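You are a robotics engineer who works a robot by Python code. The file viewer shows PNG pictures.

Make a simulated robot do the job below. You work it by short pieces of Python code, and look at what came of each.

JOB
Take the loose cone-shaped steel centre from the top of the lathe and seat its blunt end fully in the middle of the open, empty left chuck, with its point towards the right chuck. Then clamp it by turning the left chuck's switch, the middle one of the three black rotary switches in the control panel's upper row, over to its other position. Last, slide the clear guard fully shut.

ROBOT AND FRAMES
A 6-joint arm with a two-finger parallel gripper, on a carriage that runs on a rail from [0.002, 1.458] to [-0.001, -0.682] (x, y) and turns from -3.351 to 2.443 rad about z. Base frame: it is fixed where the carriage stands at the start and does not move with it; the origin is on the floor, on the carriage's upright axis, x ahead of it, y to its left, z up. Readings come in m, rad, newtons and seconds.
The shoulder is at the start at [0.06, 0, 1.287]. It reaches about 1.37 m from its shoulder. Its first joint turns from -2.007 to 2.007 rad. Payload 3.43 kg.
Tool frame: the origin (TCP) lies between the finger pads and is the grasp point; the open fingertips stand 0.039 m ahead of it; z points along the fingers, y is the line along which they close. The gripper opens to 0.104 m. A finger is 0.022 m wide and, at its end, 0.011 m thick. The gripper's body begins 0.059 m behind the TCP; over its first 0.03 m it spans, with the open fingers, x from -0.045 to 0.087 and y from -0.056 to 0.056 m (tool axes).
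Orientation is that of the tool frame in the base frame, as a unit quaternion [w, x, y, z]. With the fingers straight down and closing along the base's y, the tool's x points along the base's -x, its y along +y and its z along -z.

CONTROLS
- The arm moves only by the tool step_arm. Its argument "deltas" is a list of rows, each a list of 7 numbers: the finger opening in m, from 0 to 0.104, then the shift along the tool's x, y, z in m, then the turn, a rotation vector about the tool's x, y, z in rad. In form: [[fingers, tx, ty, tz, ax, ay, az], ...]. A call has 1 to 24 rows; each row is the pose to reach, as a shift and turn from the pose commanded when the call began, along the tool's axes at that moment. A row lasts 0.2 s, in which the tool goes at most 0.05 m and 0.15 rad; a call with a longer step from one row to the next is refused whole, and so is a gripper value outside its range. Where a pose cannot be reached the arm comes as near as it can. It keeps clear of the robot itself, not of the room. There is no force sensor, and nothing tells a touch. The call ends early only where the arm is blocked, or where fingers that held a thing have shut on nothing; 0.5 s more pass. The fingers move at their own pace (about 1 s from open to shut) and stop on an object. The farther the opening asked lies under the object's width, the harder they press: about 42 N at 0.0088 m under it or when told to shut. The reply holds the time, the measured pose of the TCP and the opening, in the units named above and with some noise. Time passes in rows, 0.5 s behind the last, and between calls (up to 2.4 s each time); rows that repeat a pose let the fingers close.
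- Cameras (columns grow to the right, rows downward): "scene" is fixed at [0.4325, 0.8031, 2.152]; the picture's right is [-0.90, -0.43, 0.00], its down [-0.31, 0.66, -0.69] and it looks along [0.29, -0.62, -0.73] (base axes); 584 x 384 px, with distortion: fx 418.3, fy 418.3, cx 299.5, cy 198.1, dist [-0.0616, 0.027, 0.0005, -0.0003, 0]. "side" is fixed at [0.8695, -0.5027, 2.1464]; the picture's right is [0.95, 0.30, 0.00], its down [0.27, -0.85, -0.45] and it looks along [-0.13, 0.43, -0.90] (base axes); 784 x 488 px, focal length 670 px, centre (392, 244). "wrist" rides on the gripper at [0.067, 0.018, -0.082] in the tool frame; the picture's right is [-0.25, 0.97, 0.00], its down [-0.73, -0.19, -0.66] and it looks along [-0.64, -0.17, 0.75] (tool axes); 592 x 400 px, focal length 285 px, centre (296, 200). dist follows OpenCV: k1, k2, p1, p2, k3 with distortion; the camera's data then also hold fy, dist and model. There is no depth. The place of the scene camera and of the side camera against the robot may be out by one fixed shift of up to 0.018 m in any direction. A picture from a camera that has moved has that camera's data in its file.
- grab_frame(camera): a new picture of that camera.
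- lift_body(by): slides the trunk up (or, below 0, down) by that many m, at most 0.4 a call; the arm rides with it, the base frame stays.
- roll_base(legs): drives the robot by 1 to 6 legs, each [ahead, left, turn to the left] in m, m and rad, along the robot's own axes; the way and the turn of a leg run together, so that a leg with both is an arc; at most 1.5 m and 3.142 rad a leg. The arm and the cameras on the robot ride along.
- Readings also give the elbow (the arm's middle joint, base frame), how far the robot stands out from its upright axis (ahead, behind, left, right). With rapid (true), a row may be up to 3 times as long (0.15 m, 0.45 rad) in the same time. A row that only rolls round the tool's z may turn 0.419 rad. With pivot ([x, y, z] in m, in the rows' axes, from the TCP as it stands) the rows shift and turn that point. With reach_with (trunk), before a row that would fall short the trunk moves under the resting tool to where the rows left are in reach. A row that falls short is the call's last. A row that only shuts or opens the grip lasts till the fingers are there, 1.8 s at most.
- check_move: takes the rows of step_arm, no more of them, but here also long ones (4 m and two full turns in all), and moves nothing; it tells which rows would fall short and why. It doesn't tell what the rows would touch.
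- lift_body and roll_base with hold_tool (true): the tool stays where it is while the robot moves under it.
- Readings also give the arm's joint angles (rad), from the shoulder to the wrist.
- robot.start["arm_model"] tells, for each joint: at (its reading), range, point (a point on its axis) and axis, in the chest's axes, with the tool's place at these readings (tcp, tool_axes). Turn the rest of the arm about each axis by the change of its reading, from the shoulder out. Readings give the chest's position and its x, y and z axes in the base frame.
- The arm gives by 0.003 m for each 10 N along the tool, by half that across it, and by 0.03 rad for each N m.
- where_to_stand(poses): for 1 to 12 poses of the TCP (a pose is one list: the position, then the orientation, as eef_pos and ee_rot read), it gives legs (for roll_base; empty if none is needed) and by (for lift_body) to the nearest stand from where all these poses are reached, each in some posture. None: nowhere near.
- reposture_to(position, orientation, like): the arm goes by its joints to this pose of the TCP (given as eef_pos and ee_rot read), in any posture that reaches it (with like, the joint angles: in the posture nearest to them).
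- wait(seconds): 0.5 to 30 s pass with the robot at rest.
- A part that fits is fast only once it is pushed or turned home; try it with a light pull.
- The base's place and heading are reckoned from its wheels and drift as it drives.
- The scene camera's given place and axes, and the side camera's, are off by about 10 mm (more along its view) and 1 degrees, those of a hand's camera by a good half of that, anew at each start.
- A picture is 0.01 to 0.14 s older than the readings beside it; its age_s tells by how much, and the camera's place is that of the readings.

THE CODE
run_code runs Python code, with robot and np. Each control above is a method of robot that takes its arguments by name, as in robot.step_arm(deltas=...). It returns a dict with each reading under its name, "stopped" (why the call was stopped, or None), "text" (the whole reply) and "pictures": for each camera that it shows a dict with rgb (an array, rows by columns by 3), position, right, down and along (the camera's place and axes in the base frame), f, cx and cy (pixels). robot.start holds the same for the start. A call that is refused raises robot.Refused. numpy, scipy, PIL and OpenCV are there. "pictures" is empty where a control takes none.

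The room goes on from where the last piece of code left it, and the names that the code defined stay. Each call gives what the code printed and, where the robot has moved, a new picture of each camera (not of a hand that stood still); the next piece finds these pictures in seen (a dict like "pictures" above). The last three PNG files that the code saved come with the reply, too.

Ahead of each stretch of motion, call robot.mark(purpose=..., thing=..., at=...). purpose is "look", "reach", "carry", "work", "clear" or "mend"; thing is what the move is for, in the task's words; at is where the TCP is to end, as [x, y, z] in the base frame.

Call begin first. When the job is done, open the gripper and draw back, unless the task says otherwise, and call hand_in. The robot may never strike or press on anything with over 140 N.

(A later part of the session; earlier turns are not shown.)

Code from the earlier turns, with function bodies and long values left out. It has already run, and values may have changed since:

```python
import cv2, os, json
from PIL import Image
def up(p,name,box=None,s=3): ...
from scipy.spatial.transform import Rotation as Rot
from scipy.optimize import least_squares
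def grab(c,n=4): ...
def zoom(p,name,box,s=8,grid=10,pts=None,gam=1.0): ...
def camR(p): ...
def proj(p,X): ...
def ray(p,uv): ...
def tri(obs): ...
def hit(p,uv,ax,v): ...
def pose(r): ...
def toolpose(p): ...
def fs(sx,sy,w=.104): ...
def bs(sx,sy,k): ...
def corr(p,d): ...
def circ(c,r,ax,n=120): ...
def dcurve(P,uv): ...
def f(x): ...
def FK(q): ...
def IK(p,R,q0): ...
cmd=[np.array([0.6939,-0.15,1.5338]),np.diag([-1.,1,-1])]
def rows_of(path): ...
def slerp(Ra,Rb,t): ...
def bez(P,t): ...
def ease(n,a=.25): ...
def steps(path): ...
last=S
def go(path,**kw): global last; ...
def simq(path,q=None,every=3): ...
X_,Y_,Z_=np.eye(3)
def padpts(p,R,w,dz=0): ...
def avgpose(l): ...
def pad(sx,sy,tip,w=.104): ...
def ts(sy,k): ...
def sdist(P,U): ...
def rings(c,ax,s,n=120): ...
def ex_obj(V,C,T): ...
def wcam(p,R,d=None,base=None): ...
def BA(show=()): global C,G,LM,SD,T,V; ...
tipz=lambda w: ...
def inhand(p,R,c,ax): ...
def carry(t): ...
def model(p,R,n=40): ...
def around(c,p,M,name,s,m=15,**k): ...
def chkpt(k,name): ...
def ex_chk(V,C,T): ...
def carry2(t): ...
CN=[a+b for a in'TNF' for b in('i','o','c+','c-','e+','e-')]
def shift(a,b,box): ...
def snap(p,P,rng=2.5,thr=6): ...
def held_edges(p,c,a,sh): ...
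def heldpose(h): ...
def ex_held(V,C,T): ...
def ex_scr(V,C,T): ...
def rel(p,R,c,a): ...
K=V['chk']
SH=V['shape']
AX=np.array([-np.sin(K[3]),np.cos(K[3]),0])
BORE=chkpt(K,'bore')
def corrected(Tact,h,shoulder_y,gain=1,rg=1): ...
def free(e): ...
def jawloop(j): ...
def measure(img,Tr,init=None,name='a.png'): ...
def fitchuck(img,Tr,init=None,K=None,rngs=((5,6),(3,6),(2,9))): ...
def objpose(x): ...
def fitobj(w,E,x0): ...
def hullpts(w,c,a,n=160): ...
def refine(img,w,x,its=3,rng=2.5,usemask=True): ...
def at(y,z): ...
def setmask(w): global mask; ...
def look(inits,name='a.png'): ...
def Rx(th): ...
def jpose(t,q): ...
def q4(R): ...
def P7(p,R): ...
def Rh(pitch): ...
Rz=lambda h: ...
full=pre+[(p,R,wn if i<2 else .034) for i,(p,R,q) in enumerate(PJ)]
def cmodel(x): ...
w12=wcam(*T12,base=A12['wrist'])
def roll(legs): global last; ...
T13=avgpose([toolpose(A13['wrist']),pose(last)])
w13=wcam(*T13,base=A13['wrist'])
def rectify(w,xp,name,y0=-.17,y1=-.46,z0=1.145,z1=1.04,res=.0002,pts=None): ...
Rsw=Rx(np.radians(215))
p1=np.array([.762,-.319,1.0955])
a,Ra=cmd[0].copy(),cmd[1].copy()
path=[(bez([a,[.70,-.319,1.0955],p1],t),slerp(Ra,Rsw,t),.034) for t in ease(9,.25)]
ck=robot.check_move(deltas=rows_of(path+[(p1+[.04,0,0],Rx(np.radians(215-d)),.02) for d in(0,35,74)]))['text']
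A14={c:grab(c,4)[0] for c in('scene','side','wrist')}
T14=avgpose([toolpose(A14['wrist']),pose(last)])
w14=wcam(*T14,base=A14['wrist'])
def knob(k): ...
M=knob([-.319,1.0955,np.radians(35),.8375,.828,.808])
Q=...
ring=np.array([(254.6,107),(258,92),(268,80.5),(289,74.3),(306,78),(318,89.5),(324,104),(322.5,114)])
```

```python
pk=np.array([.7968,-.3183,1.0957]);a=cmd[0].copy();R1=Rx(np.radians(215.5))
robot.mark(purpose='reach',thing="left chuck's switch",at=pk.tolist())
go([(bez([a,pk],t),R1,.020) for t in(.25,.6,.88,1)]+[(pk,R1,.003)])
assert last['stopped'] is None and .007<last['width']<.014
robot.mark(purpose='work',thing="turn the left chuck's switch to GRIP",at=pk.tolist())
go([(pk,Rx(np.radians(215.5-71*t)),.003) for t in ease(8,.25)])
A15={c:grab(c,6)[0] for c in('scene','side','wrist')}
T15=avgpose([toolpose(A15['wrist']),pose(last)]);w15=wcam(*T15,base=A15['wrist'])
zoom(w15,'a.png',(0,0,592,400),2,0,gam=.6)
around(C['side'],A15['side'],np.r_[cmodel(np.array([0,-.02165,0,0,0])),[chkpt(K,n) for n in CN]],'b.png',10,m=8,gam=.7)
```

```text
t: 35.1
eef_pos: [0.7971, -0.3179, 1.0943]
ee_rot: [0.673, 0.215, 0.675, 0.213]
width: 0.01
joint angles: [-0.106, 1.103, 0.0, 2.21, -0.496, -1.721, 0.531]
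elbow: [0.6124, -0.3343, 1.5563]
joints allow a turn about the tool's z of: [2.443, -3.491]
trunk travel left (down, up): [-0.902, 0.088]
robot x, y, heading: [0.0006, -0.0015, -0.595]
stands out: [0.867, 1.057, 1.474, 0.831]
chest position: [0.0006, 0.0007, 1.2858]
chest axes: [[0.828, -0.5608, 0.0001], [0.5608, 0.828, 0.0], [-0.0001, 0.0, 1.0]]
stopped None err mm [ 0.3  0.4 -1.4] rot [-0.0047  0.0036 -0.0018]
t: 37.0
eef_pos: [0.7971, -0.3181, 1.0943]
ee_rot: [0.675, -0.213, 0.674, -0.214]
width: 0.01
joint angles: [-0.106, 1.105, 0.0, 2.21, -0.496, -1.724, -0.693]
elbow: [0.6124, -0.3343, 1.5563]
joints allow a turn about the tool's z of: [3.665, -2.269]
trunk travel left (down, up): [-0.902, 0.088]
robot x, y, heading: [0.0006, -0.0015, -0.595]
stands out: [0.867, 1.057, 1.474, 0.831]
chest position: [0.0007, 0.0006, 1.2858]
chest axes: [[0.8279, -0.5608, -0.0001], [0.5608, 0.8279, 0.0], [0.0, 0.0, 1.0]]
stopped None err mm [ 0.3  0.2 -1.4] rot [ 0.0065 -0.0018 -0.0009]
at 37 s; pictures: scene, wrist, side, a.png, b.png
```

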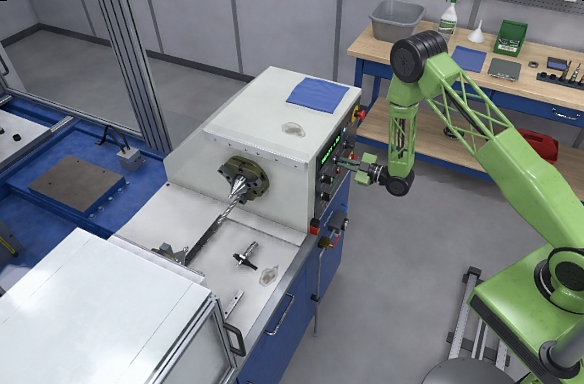

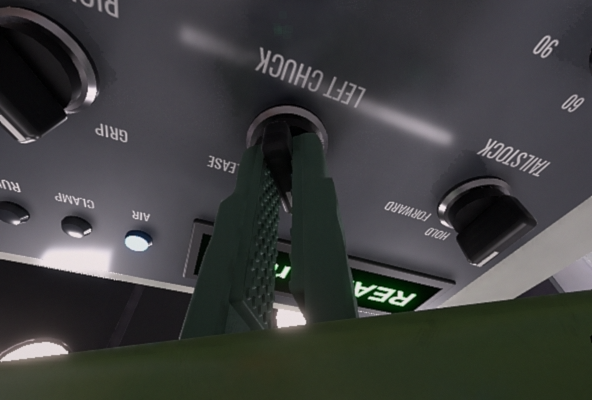

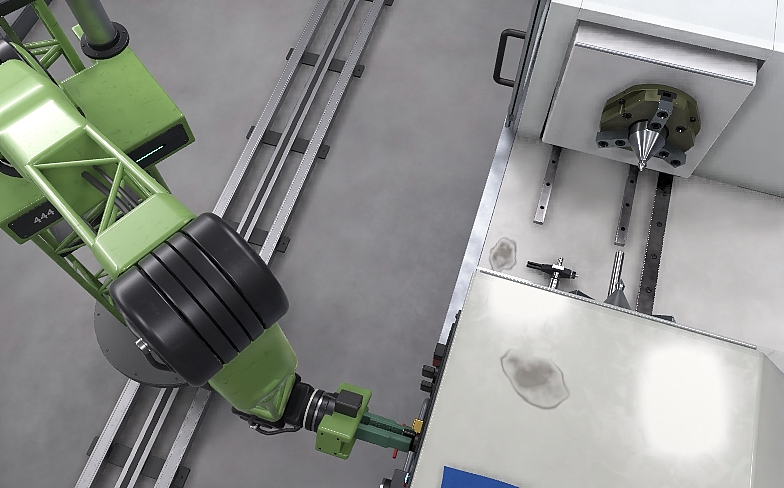

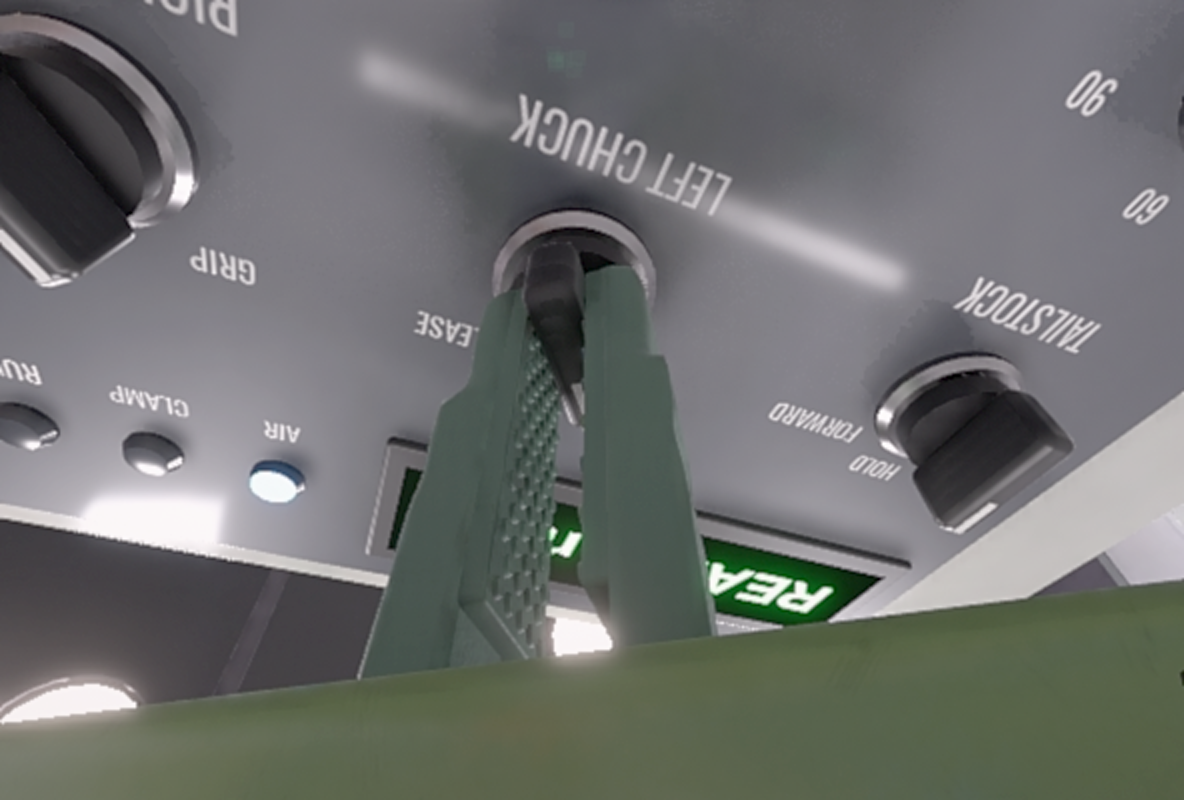

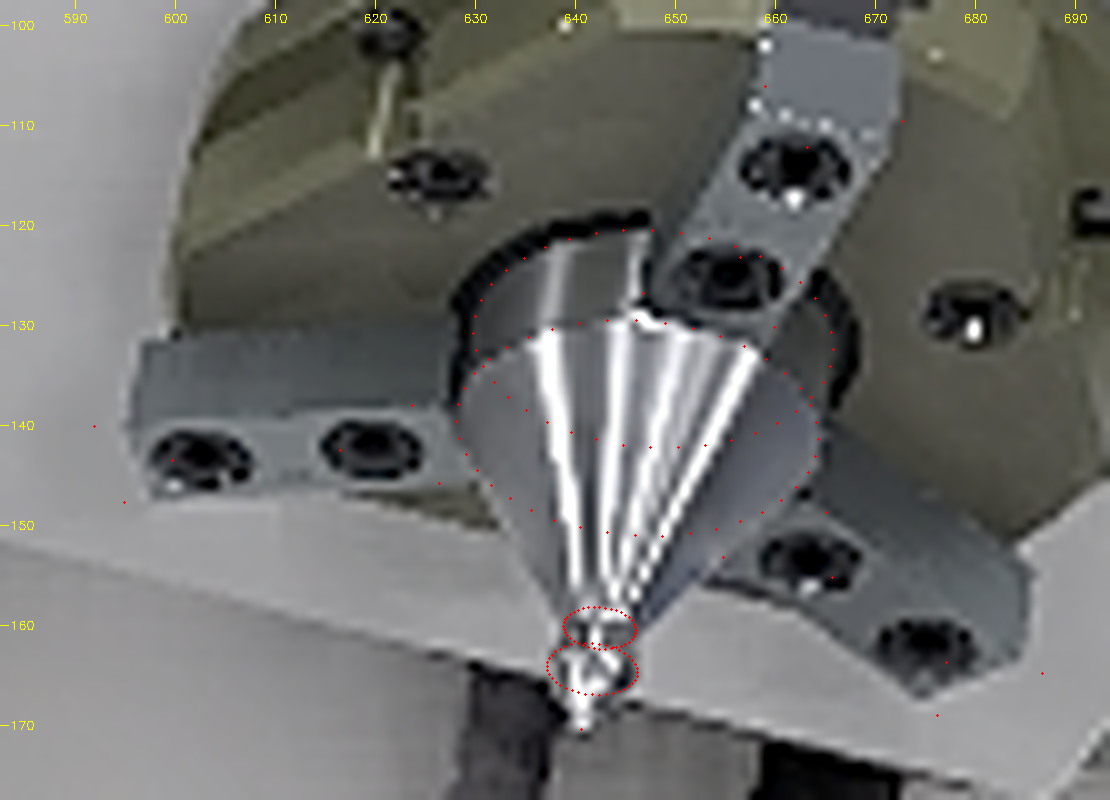

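```python
Rgd=Rh(np.radians(40));a,Ra=cmd[0].copy(),cmd[1].copy();p1=a+[-.028,0,0];p2=np.array([.69,-.25,1.17])
path=[(a+[-.001,0,0],Ra,.020),(a+[-.010,0,0],Ra,.020),(p1,Ra,.020)]
path.insert(0,(a,Ra,.020));path.pop(1)
v=np.r_[.7,np.ones(5),.8,.5,.2];path+=[(bez([p1,p1+[-.05,0,.005],p2],t),slerp(Ra,Rgd,t),.050) for t in np.cumsum(v)/v.sum()]
print(steps(path));ck=robot.check_move(deltas=rows_of(path))['text'];print(ck)
q=np.array(last['joint angles'])
for y in(.451,.2,-.095):
    q=IK(Rz(.595)@np.array([.77,y-.66,1.12]),Rz(.595)@Rgd,q);print(y,q,Rz(-.595)@FK(q)[2][3]+[0,.66,0])
assert ck.startswith('every')
robot.mark(purpose='clear',thing="left chuck's switch",at=p2.tolist())
go(path)
A16={c:grab(c,6)[0] for c in('scene','side','wrist')}
T16=avgpose([toolpose(A16['wrist']),pose(last)]);w16=wcam(*T16,base=A16['wrist'])
rectify(w16,.8375,'a.png',y0=-.06,y1=-.58,z0=1.26,z1=.89,res=.0004)
zoom(A16['scene'],'b.png',(290,200,340,250),18,5,gam=.7)
```

```text
(np.float64(0.022017298128864354), 0.12846009626508084)
every row is in reach
0.451 [-0.2894  0.8302  0.      2.32   -0.3033 -0.8808 -0.0035] [0.5652 0.4637 1.7182]
0.2 [ 0.0593  0.8685 -0.      2.0568 -0.7964 -0.7101  0.2014] [0.4915 0.2876 1.6972]
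-0.095 [ 0.3191  1.0173 -0.      1.5201 -1.538  -0.6522  0.8345] [0.423  0.1421 1.6101]
t: 40.1
eef_pos: [0.6911, -0.2481, 1.1693]
ee_rot: [0.424, 0.001, 0.906, -0.001]
width: 0.0497
joint angles: [-0.173, 0.733, 0.0, 2.454, -0.403, -0.916, -0.024]
elbow: [0.5043, -0.234, 1.7671]
joints allow a turn about the tool's z of: [2.967, -2.967]
trunk travel left (down, up): [-0.902, 0.088]
robot x, y, heading: [0.0006, -0.0015, -0.595]
stands out: [0.756, 1.057, 1.474, 0.831]
chest position: [0.001, 0.0006, 1.2857]
chest axes: [[0.828, -0.5608, -0.0003], [0.5608, 0.828, -0.0001], [0.0003, -0.0001, 1.0]]
stopped None err mm [ 1.1  1.9 -0.7] rot [-0.001  -0.0028 -0.0027]
at 40 s; pictures: scene, wrist, side, a.png, b.png
```

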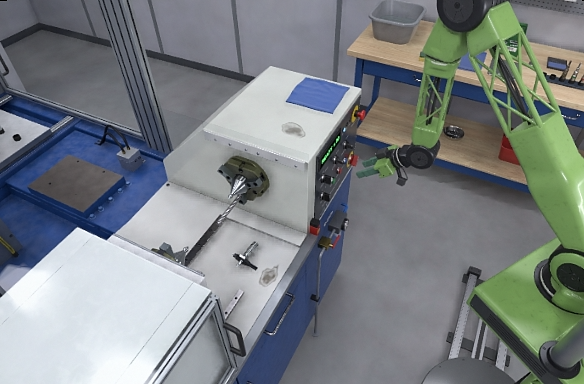

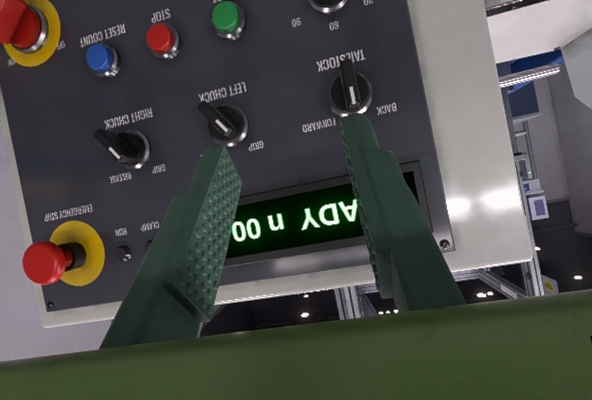

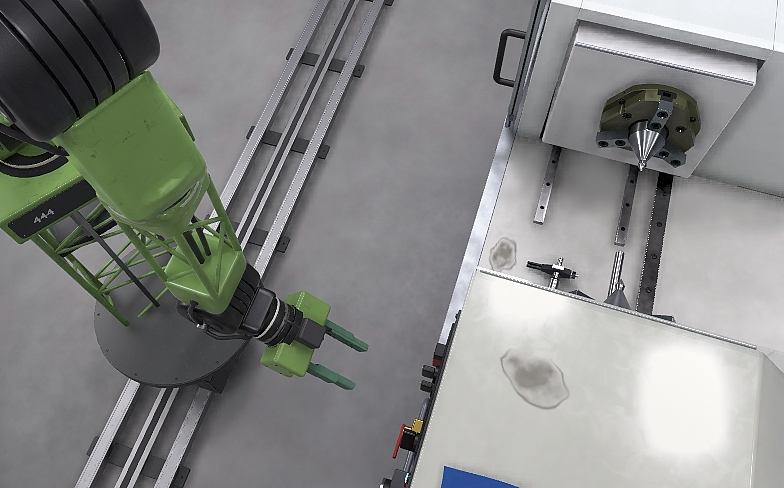

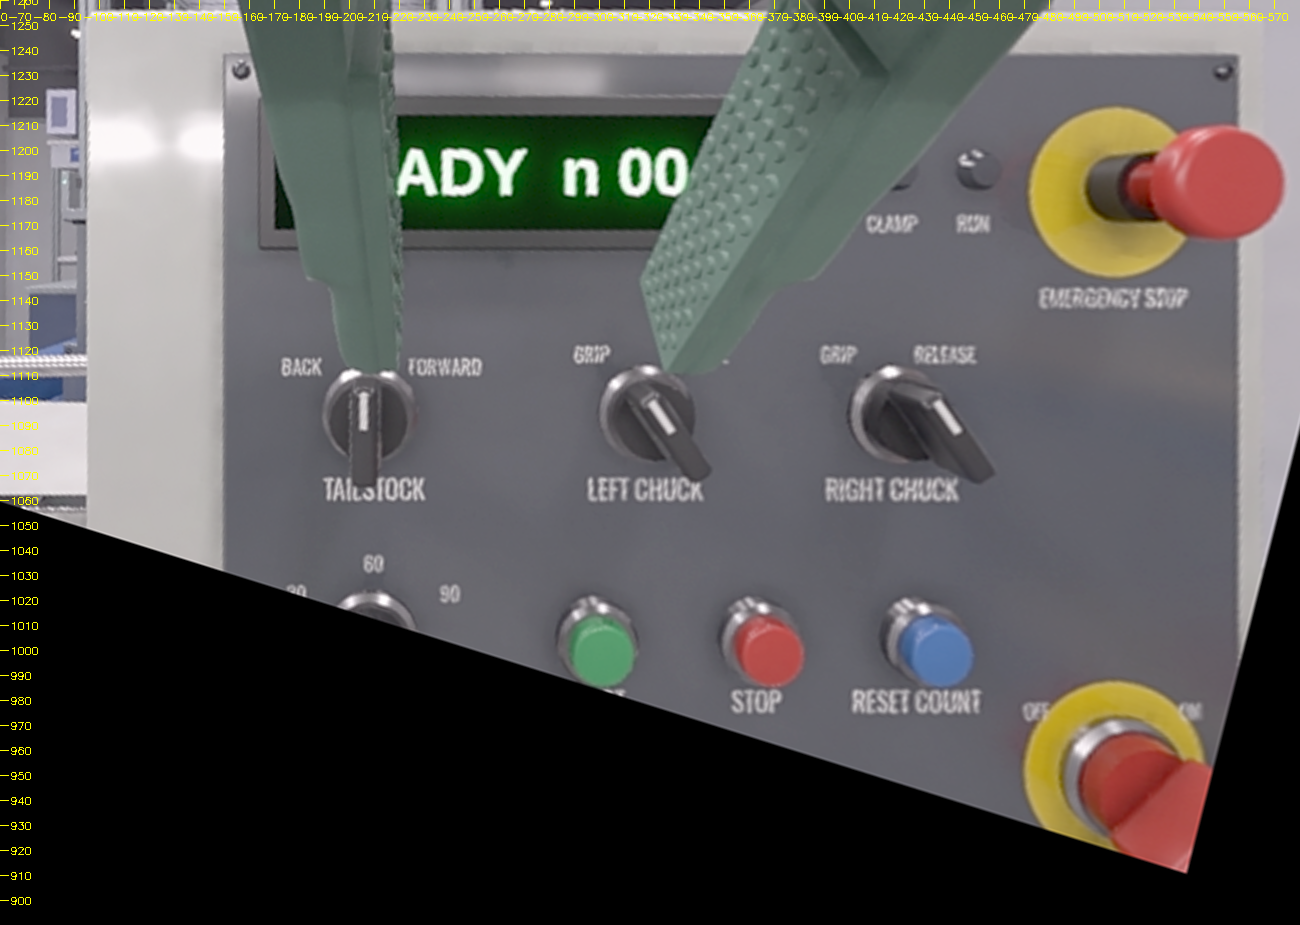

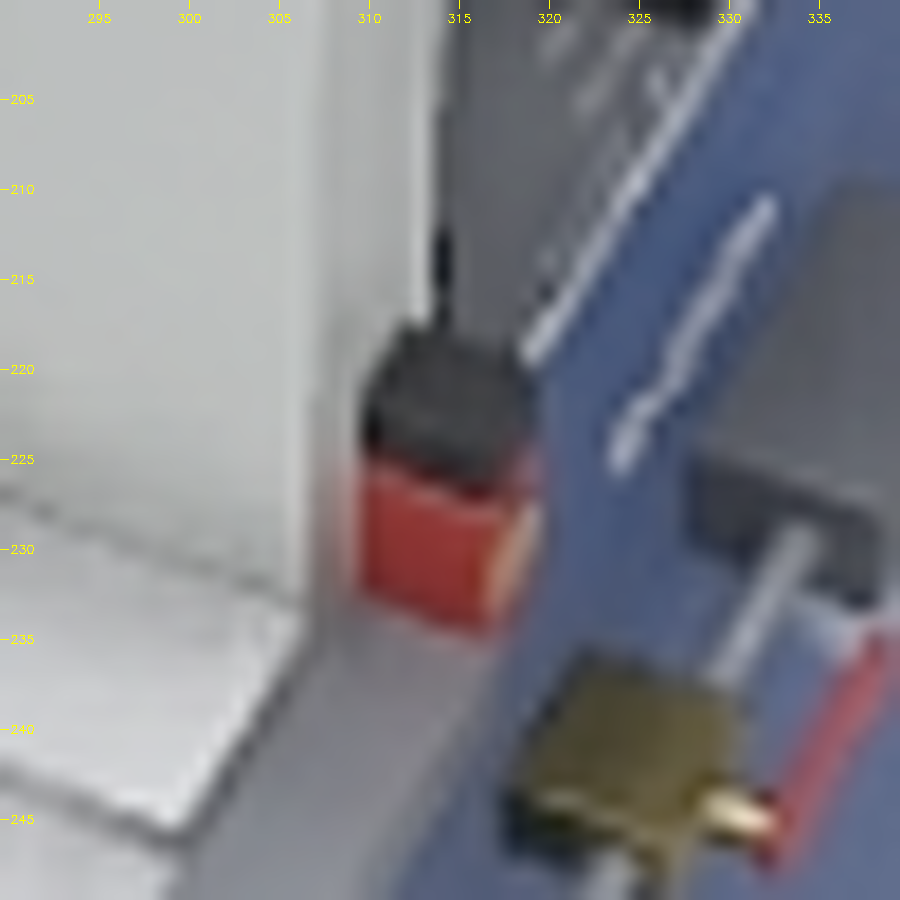

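```python
print(tri([(C['w0'],(327,70)),(C['scene'],(309.6,221.5))]),tri([(C['side'],(437.3,342.5)),(C['scene'],(317,223.5))]),tri([(C['w0'],(317,72.3)),(C['scene'],(311.8,217.3))]))
print('guard edge',[hit(w12,u,0,.8135)[1] for u in((542,281),(546,277),(549.5,272))],hit(w12,(529,281),0,.8135))
print('handle',tri([(C['side'],(505,32.5)),(C['scene'],(238,332)),(w12,(570,155))]))
Sd=A16['side'];c,a_=objpose(np.array([0,-.02165,0,0,0]));Rr=rings(c,a_,SH,200)
Et=snap(Sd,proj(C['side'],Rr['top']),1.5,4);Et=Et[(Et[:,1]<137)&((Et[:,0]<635)|(Et[:,0]>660))]
Eb=snap(Sd,proj(C['side'],Rr['bot']),1.5,4);Eb=Eb[(Eb[:,1]<128)&(Eb[:,0]<645)]
for y in np.arange(-.025,-.0195,.001):
    Rr=rings(BORE+[0,y,0],a_,SH);print(round(y,4),sdist(proj(C['side'],Rr['top']),Et).mean().round(2),sdist(proj(C['side'],Rr['bot']),Eb).mean().round(2))
hd=last['robot x, y, heading'][2]
robot.mark(purpose='reach',thing="clear guard's handle",at=[.77,.451,1.12])
roll([[.665*np.sin(hd),.665*np.cos(hd),0]])
A17={c:grab(c,4)[0] for c in('scene','side','wrist')}
T17=avgpose([toolpose(A17['wrist']),pose(last)]);w17=wcam(*T17,base=A17['wrist']);print(T17[0]-cmd[0])
HB=np.linspace([.772,.451,1.032],[.772,.451,1.165],14)
zoom(w17,'a.png',(0,0,592,400),3,20,pts=proj(w17,HB),gam=.7)
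around(C['side'],A17['side'],np.r_[HB,padpts(*T17,.05)],'b.png',8,gam=.7)
```

```text
(array([ 0.8388, -0.1113,  0.9518]), [array([-0.1, -0.3]), array([-0.1, -0.1])]) (array([ 0.8087, -0.1117,  0.9552]), [array([-0.1,  0. ]), array([-0., -0.])]) (array([ 0.8393, -0.1336,  0.9512]), [array([0. , 0.2]), array([0.1, 0.1])])
guard edge [np.float64(0.4507192604261493), np.float64(0.4572731049058666), np.float64(0.46343498659922466)] [0.8135 0.433  1.2865]
handle (array([0.7716, 0.4513, 1.1656]), [array([-0.1,  0. ]), array([-0.3, -0.4]), array([ 1.4, -0.8])])
-0.025 1.0 0.97
-0.024 0.69 0.64
-0.023 0.39 0.32
-0.022 0.1 -0.0
-0.021 -0.18 -0.31
-0.02 -0.45 -0.61
t: 43.8
eef_pos: [0.6894, 0.4101, 1.1693]
ee_rot: [0.423, 0.004, 0.906, -0.003]
width: 0.0497
joint angles: [-0.173, 0.733, 0.0, 2.452, -0.403, -0.916, -0.026]
elbow: [0.4987, 0.4238, 1.7669]
trunk travel left (down, up): [-0.902, 0.088]
robot x, y, heading: [0.0022, 0.6652, -0.601]
stands out: [1.004, 0.691, 0.921, 1.375]
chest position: [0.0006, 0.6634, 1.2872]
chest axes: [[0.8235, -0.5674, 0.0001], [0.5674, 0.8235, 0.0001], [-0.0001, 0.0, 1.0]]
stopped None err mm [-0.6966 -2.4681 -0.7   ] rot [-0.0021 -0.0009 -0.0038]
[-0.0012 -0.0027 -0.0001]
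at 44 s; pictures: scene, wrist, side, a.png, b.png
```

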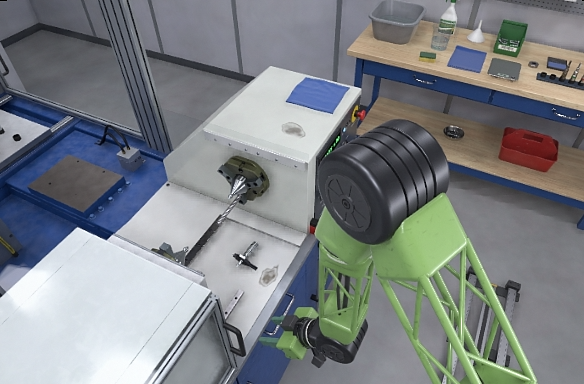

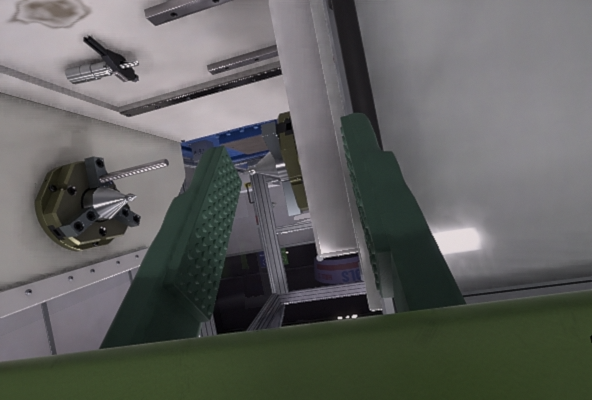

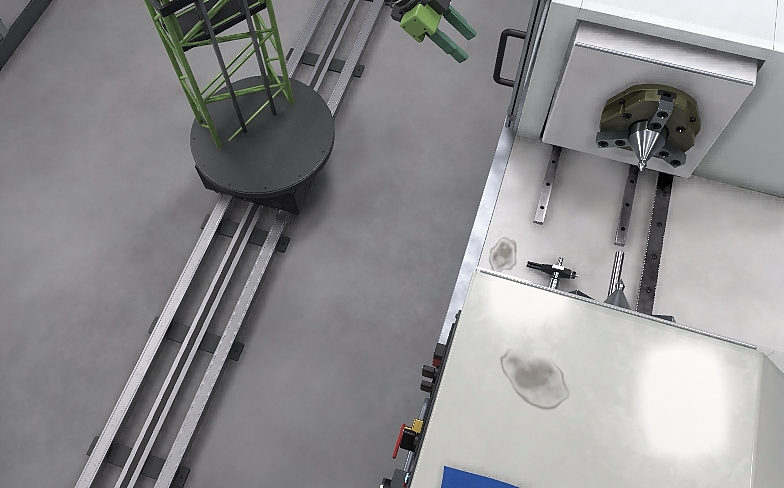

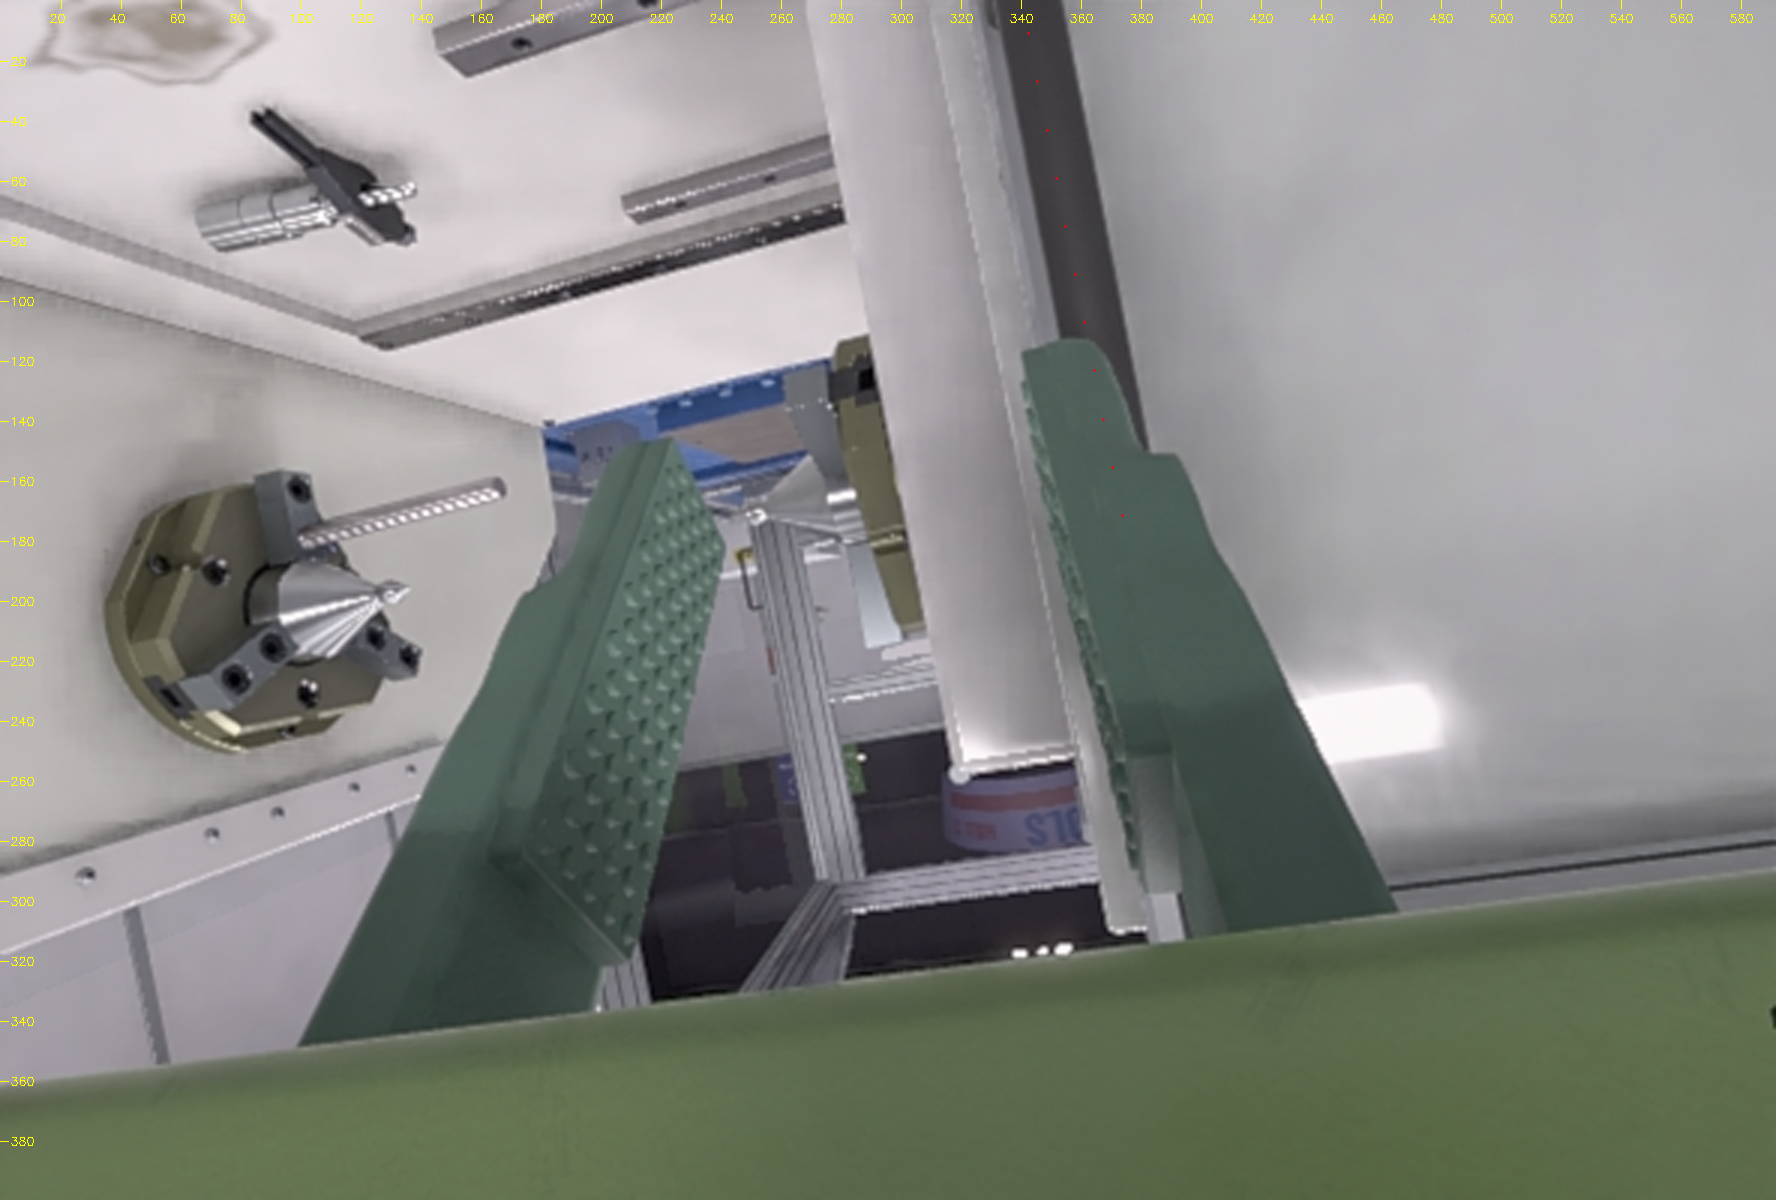

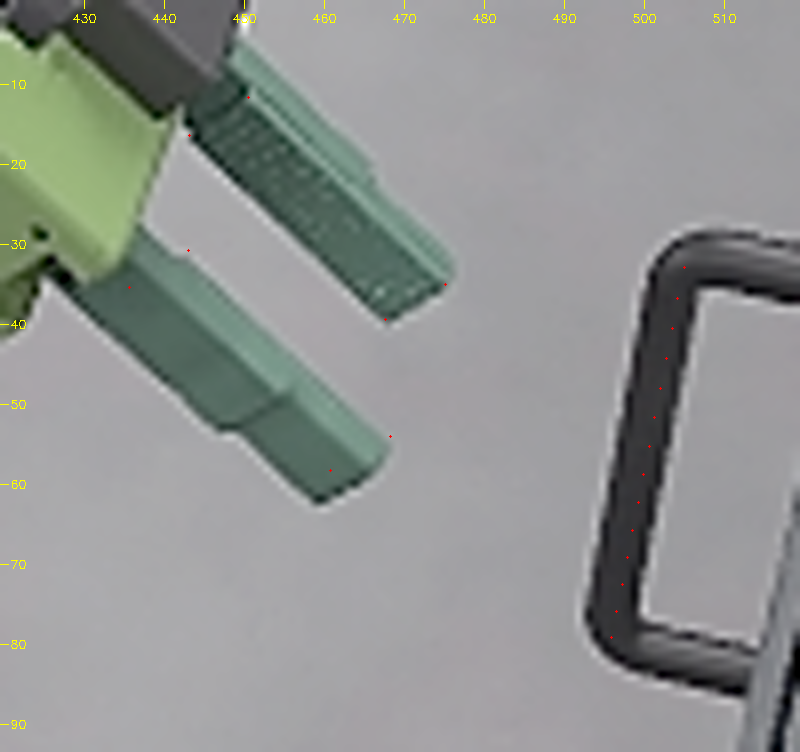

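```python
cmd[0]=T17[0].copy();cmd[1]=Rz(-.0081)@Rgd;print(Rot.from_matrix(T17[1]@cmd[1].T).as_rotvec())
ph=np.array([.7695,.4515,1.122]);a,Ra=cmd[0].copy(),cmd[1].copy()
path=[(bez([a,ph-.085*Rgd[:,2],ph-.05*Rgd[:,2],ph],t),slerp(Ra,Rgd,t),.05 if t<.75 else .032) for t in ease(7,.3)]+[(ph,Rgd,0.)]
ck=robot.check_move(deltas=rows_of(path+[(ph-[0,d,0],Rgd,0.) for d in(.1,.2,.3,.4,.5,.556)]))['text'];print(steps(path),ck)
assert ck.startswith('every')
robot.mark(purpose='reach',thing="clear guard's handle",at=ph.tolist())
go(path)
```

```text
[-0.0026 -0.0011 -0.0019]
(np.float64(0.024543265441201896), 0.0016530612244897952) every row is in reach
t: 46.5
eef_pos: [0.7692, 0.4509, 1.122]
ee_rot: [0.424, 0.001, 0.906, -0.001]
width: 0.014
joint angles: [-0.293, 0.827, 0.0, 2.32, -0.307, -0.88, -0.003]
elbow: [0.563, 0.4666, 1.7218]
joints allow a turn about the tool's z of: [2.967, -2.967]
trunk travel left (down, up): [-0.902, 0.088]
robot x, y, heading: [0.0022, 0.6657, -0.601]
stands out: [1.004, 0.691, 0.92, 1.375]
chest position: [0.0007, 0.6639, 1.2872]
chest axes: [[0.8235, -0.5673, 0.0], [0.5673, 0.8235, 0.0], [0.0, 0.0, 1.0]]
stopped None err mm [-0.3 -0.6  0. ] rot [-0.001  -0.0028 -0.0027]
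at 46 s; pictures: scene, wrist, side
```

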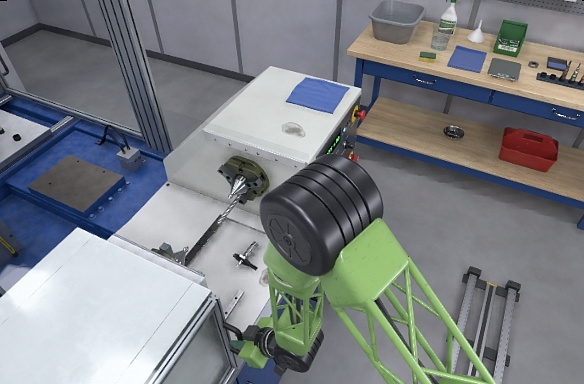

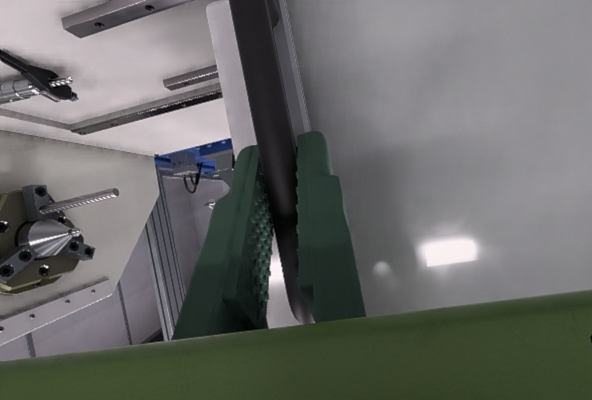

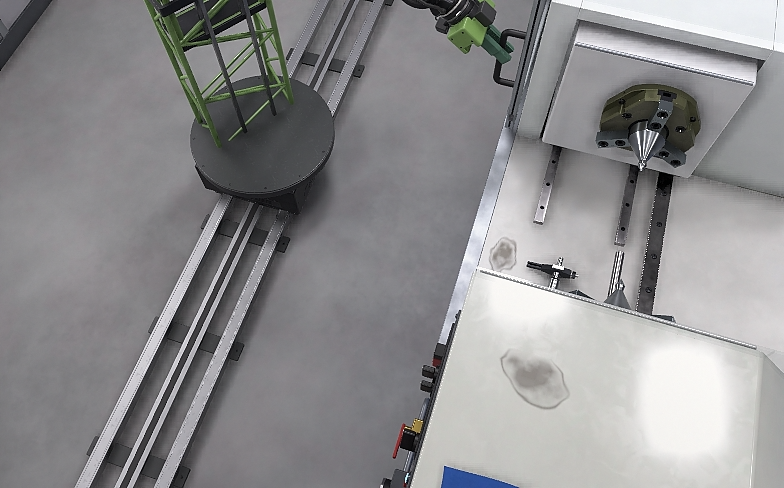

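```python
robot.mark(purpose='work',thing='slide the clear guard shut',at=(ph-[0,.547,0]).tolist())
path=[(ph-.530*t*AX,Rgd,0.) for t in ease(22,.3)];print(steps(path))
go(path)
def guardlook():
    A={c:grab(c,6)[0] for c in('scene','side','wrist')};Tt=avgpose([toolpose(A['wrist']),pose(last)]);print('act',Tt[0],Tt[0]-cmd[0])
    d=Tt[0][1]-.451;M=np.r_[HB+[0,d,0],np.linspace([.8135,.436+d,.92],[.8135,.436+d,1.286],20),[[.8087,-.1117,.955],[.8388,-.1113,.952]]]
    around(C['side'],A['side'],M,'a.png',8,m=25,gam=.7);around(C['scene'],A['scene'],M,'b.png',9,m=20,gam=.7);zoom(A['wrist'],'c.png',(0,0,592,400),2,0,gam=.7);return A,Tt
A18,T18=guardlook()
```

```text
(np.float64(0.034415584415584496), 0.0)
t: 51.3
eef_pos: [0.7691, -0.0757, 1.1218]
ee_rot: [0.419, -0.001, 0.908, 0.001]
width: 0.014
joint angles: [0.302, 1.004, 0.0, 1.555, -1.515, -0.646, 0.808]
elbow: [0.4238, 0.1529, 1.6196]
joints allow a turn about the tool's z of: [2.094, -3.665]
trunk travel left (down, up): [-0.902, 0.088]
robot x, y, heading: [0.0022, 0.6657, -0.601]
stands out: [1.082, 0.691, 0.92, 1.375]
chest position: [0.0001, 0.6662, 1.2866]
chest axes: [[0.8236, -0.5672, 0.0], [0.5672, 0.8236, -0.0002], [0.0001, 0.0002, 1.0]]
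stopped None err mm [ 0.2215  2.7996 -0.2   ] rot [0.001  0.008  0.0027]
act [ 0.7685 -0.0759  1.122 ] [-0.0004  0.0026  0.    ]
at 51 s; pictures: scene, wrist, side, a.png, b.png, c.png
```

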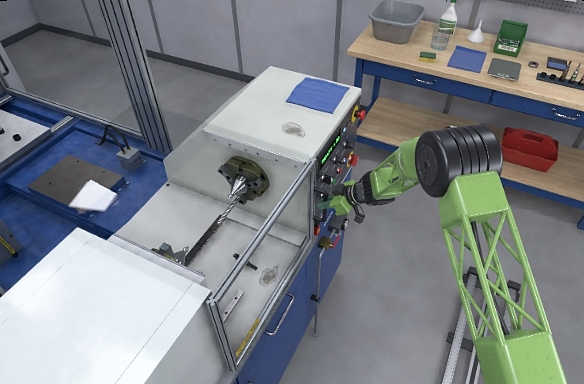

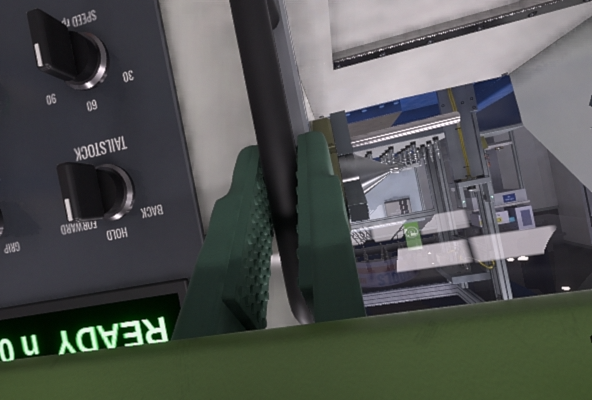

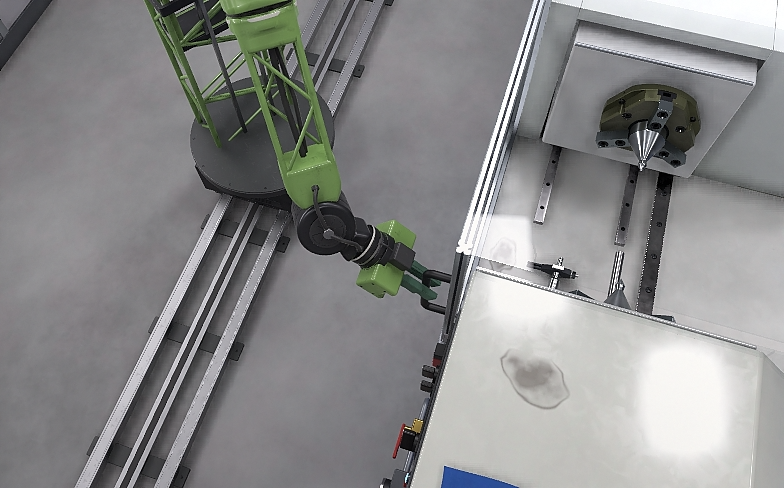

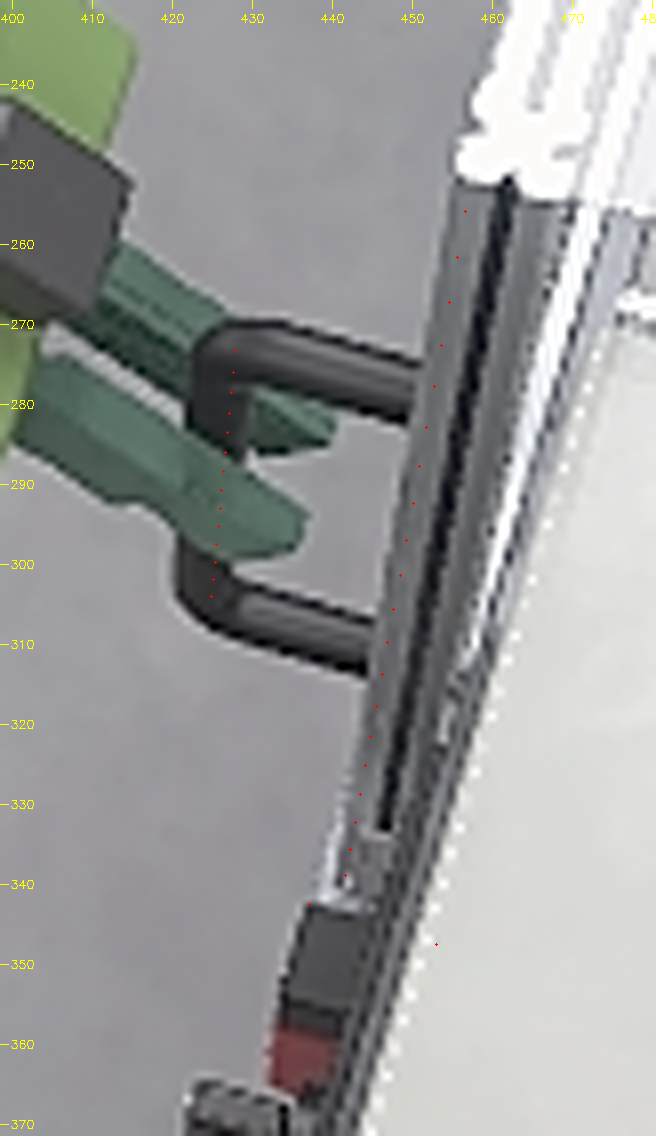

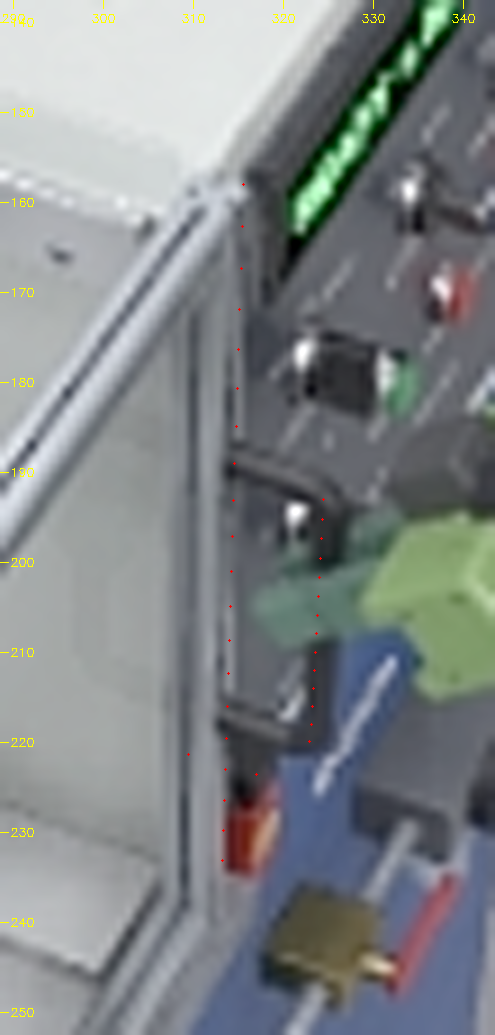

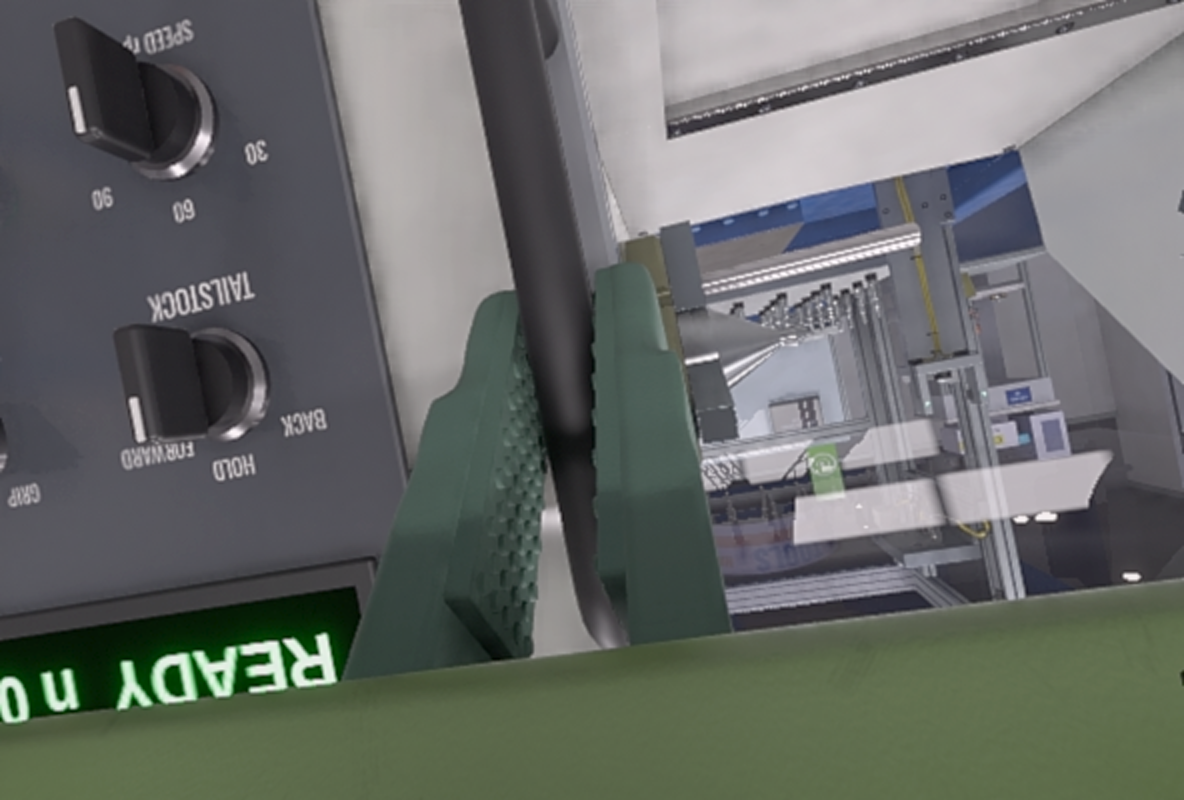

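```python
robot.mark(purpose='work',thing='slide the clear guard shut',at=(ph-[0,.547,0]).tolist())
for d in(.011,.012):
    a=cmd[0].copy();go([(a-d*t*AX,Rgd,0.) for t in(.36,.7,1)])
    lag=pose(last)[0][1]-cmd[0][1]
    if lag>.0055 or last['stopped']: break
A19,T19=guardlook()
```

```text
t: 52.3
eef_pos: [0.7677, -0.0894, 1.122]
ee_rot: [0.419, -0.001, 0.908, 0.001]
width: 0.014
joint angles: [0.309, 1.012, 0.0, 1.527, -1.546, -0.649, 0.838]
elbow: [0.4228, 0.15, 1.6123]
joints allow a turn about the tool's z of: [2.094, -3.84]
trunk travel left (down, up): [-0.902, 0.088]
robot x, y, heading: [0.0022, 0.6657, -0.601]
stands out: [1.089, 0.691, 0.92, 1.375]
chest position: [0.0002, 0.6661, 1.2866]
chest axes: [[0.8235, -0.5673, 0.0], [0.5673, 0.8235, -0.0001], [0.0001, 0.0001, 1.0]]
stopped None err mm [-1.1656  0.0996  0.    ] rot [0.001  0.008  0.0027]
t: 53.2
eef_pos: [0.7684, -0.0976, 1.1221]
ee_rot: [0.419, -0.001, 0.908, 0.001]
width: 0.014
joint angles: [0.318, 1.019, 0.0, 1.503, -1.574, -0.653, 0.866]
elbow: [0.4224, 0.1441, 1.6104]
joints allow a turn about the tool's z of: [2.094, -3.84]
trunk travel left (down, up): [-0.902, 0.088]
robot x, y, heading: [-0.0011, 0.667, -0.598]
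stands out: [1.095, 0.69, 0.921, 1.376]
chest position: [0.0001, 0.6667, 1.2866]
chest axes: [[0.8238, -0.5668, 0.0002], [0.5668, 0.8238, -0.0004], [0.0001, 0.0005, 1.0]]
stopped None err mm [-0.4515  3.8996  0.1   ] rot [0.001  0.008  0.0027]
act [ 0.768  -0.0976  1.1226] [-0.0009  0.0039  0.0006]
at 53 s; pictures: scene, wrist, side, a.png, b.png, c.png
```

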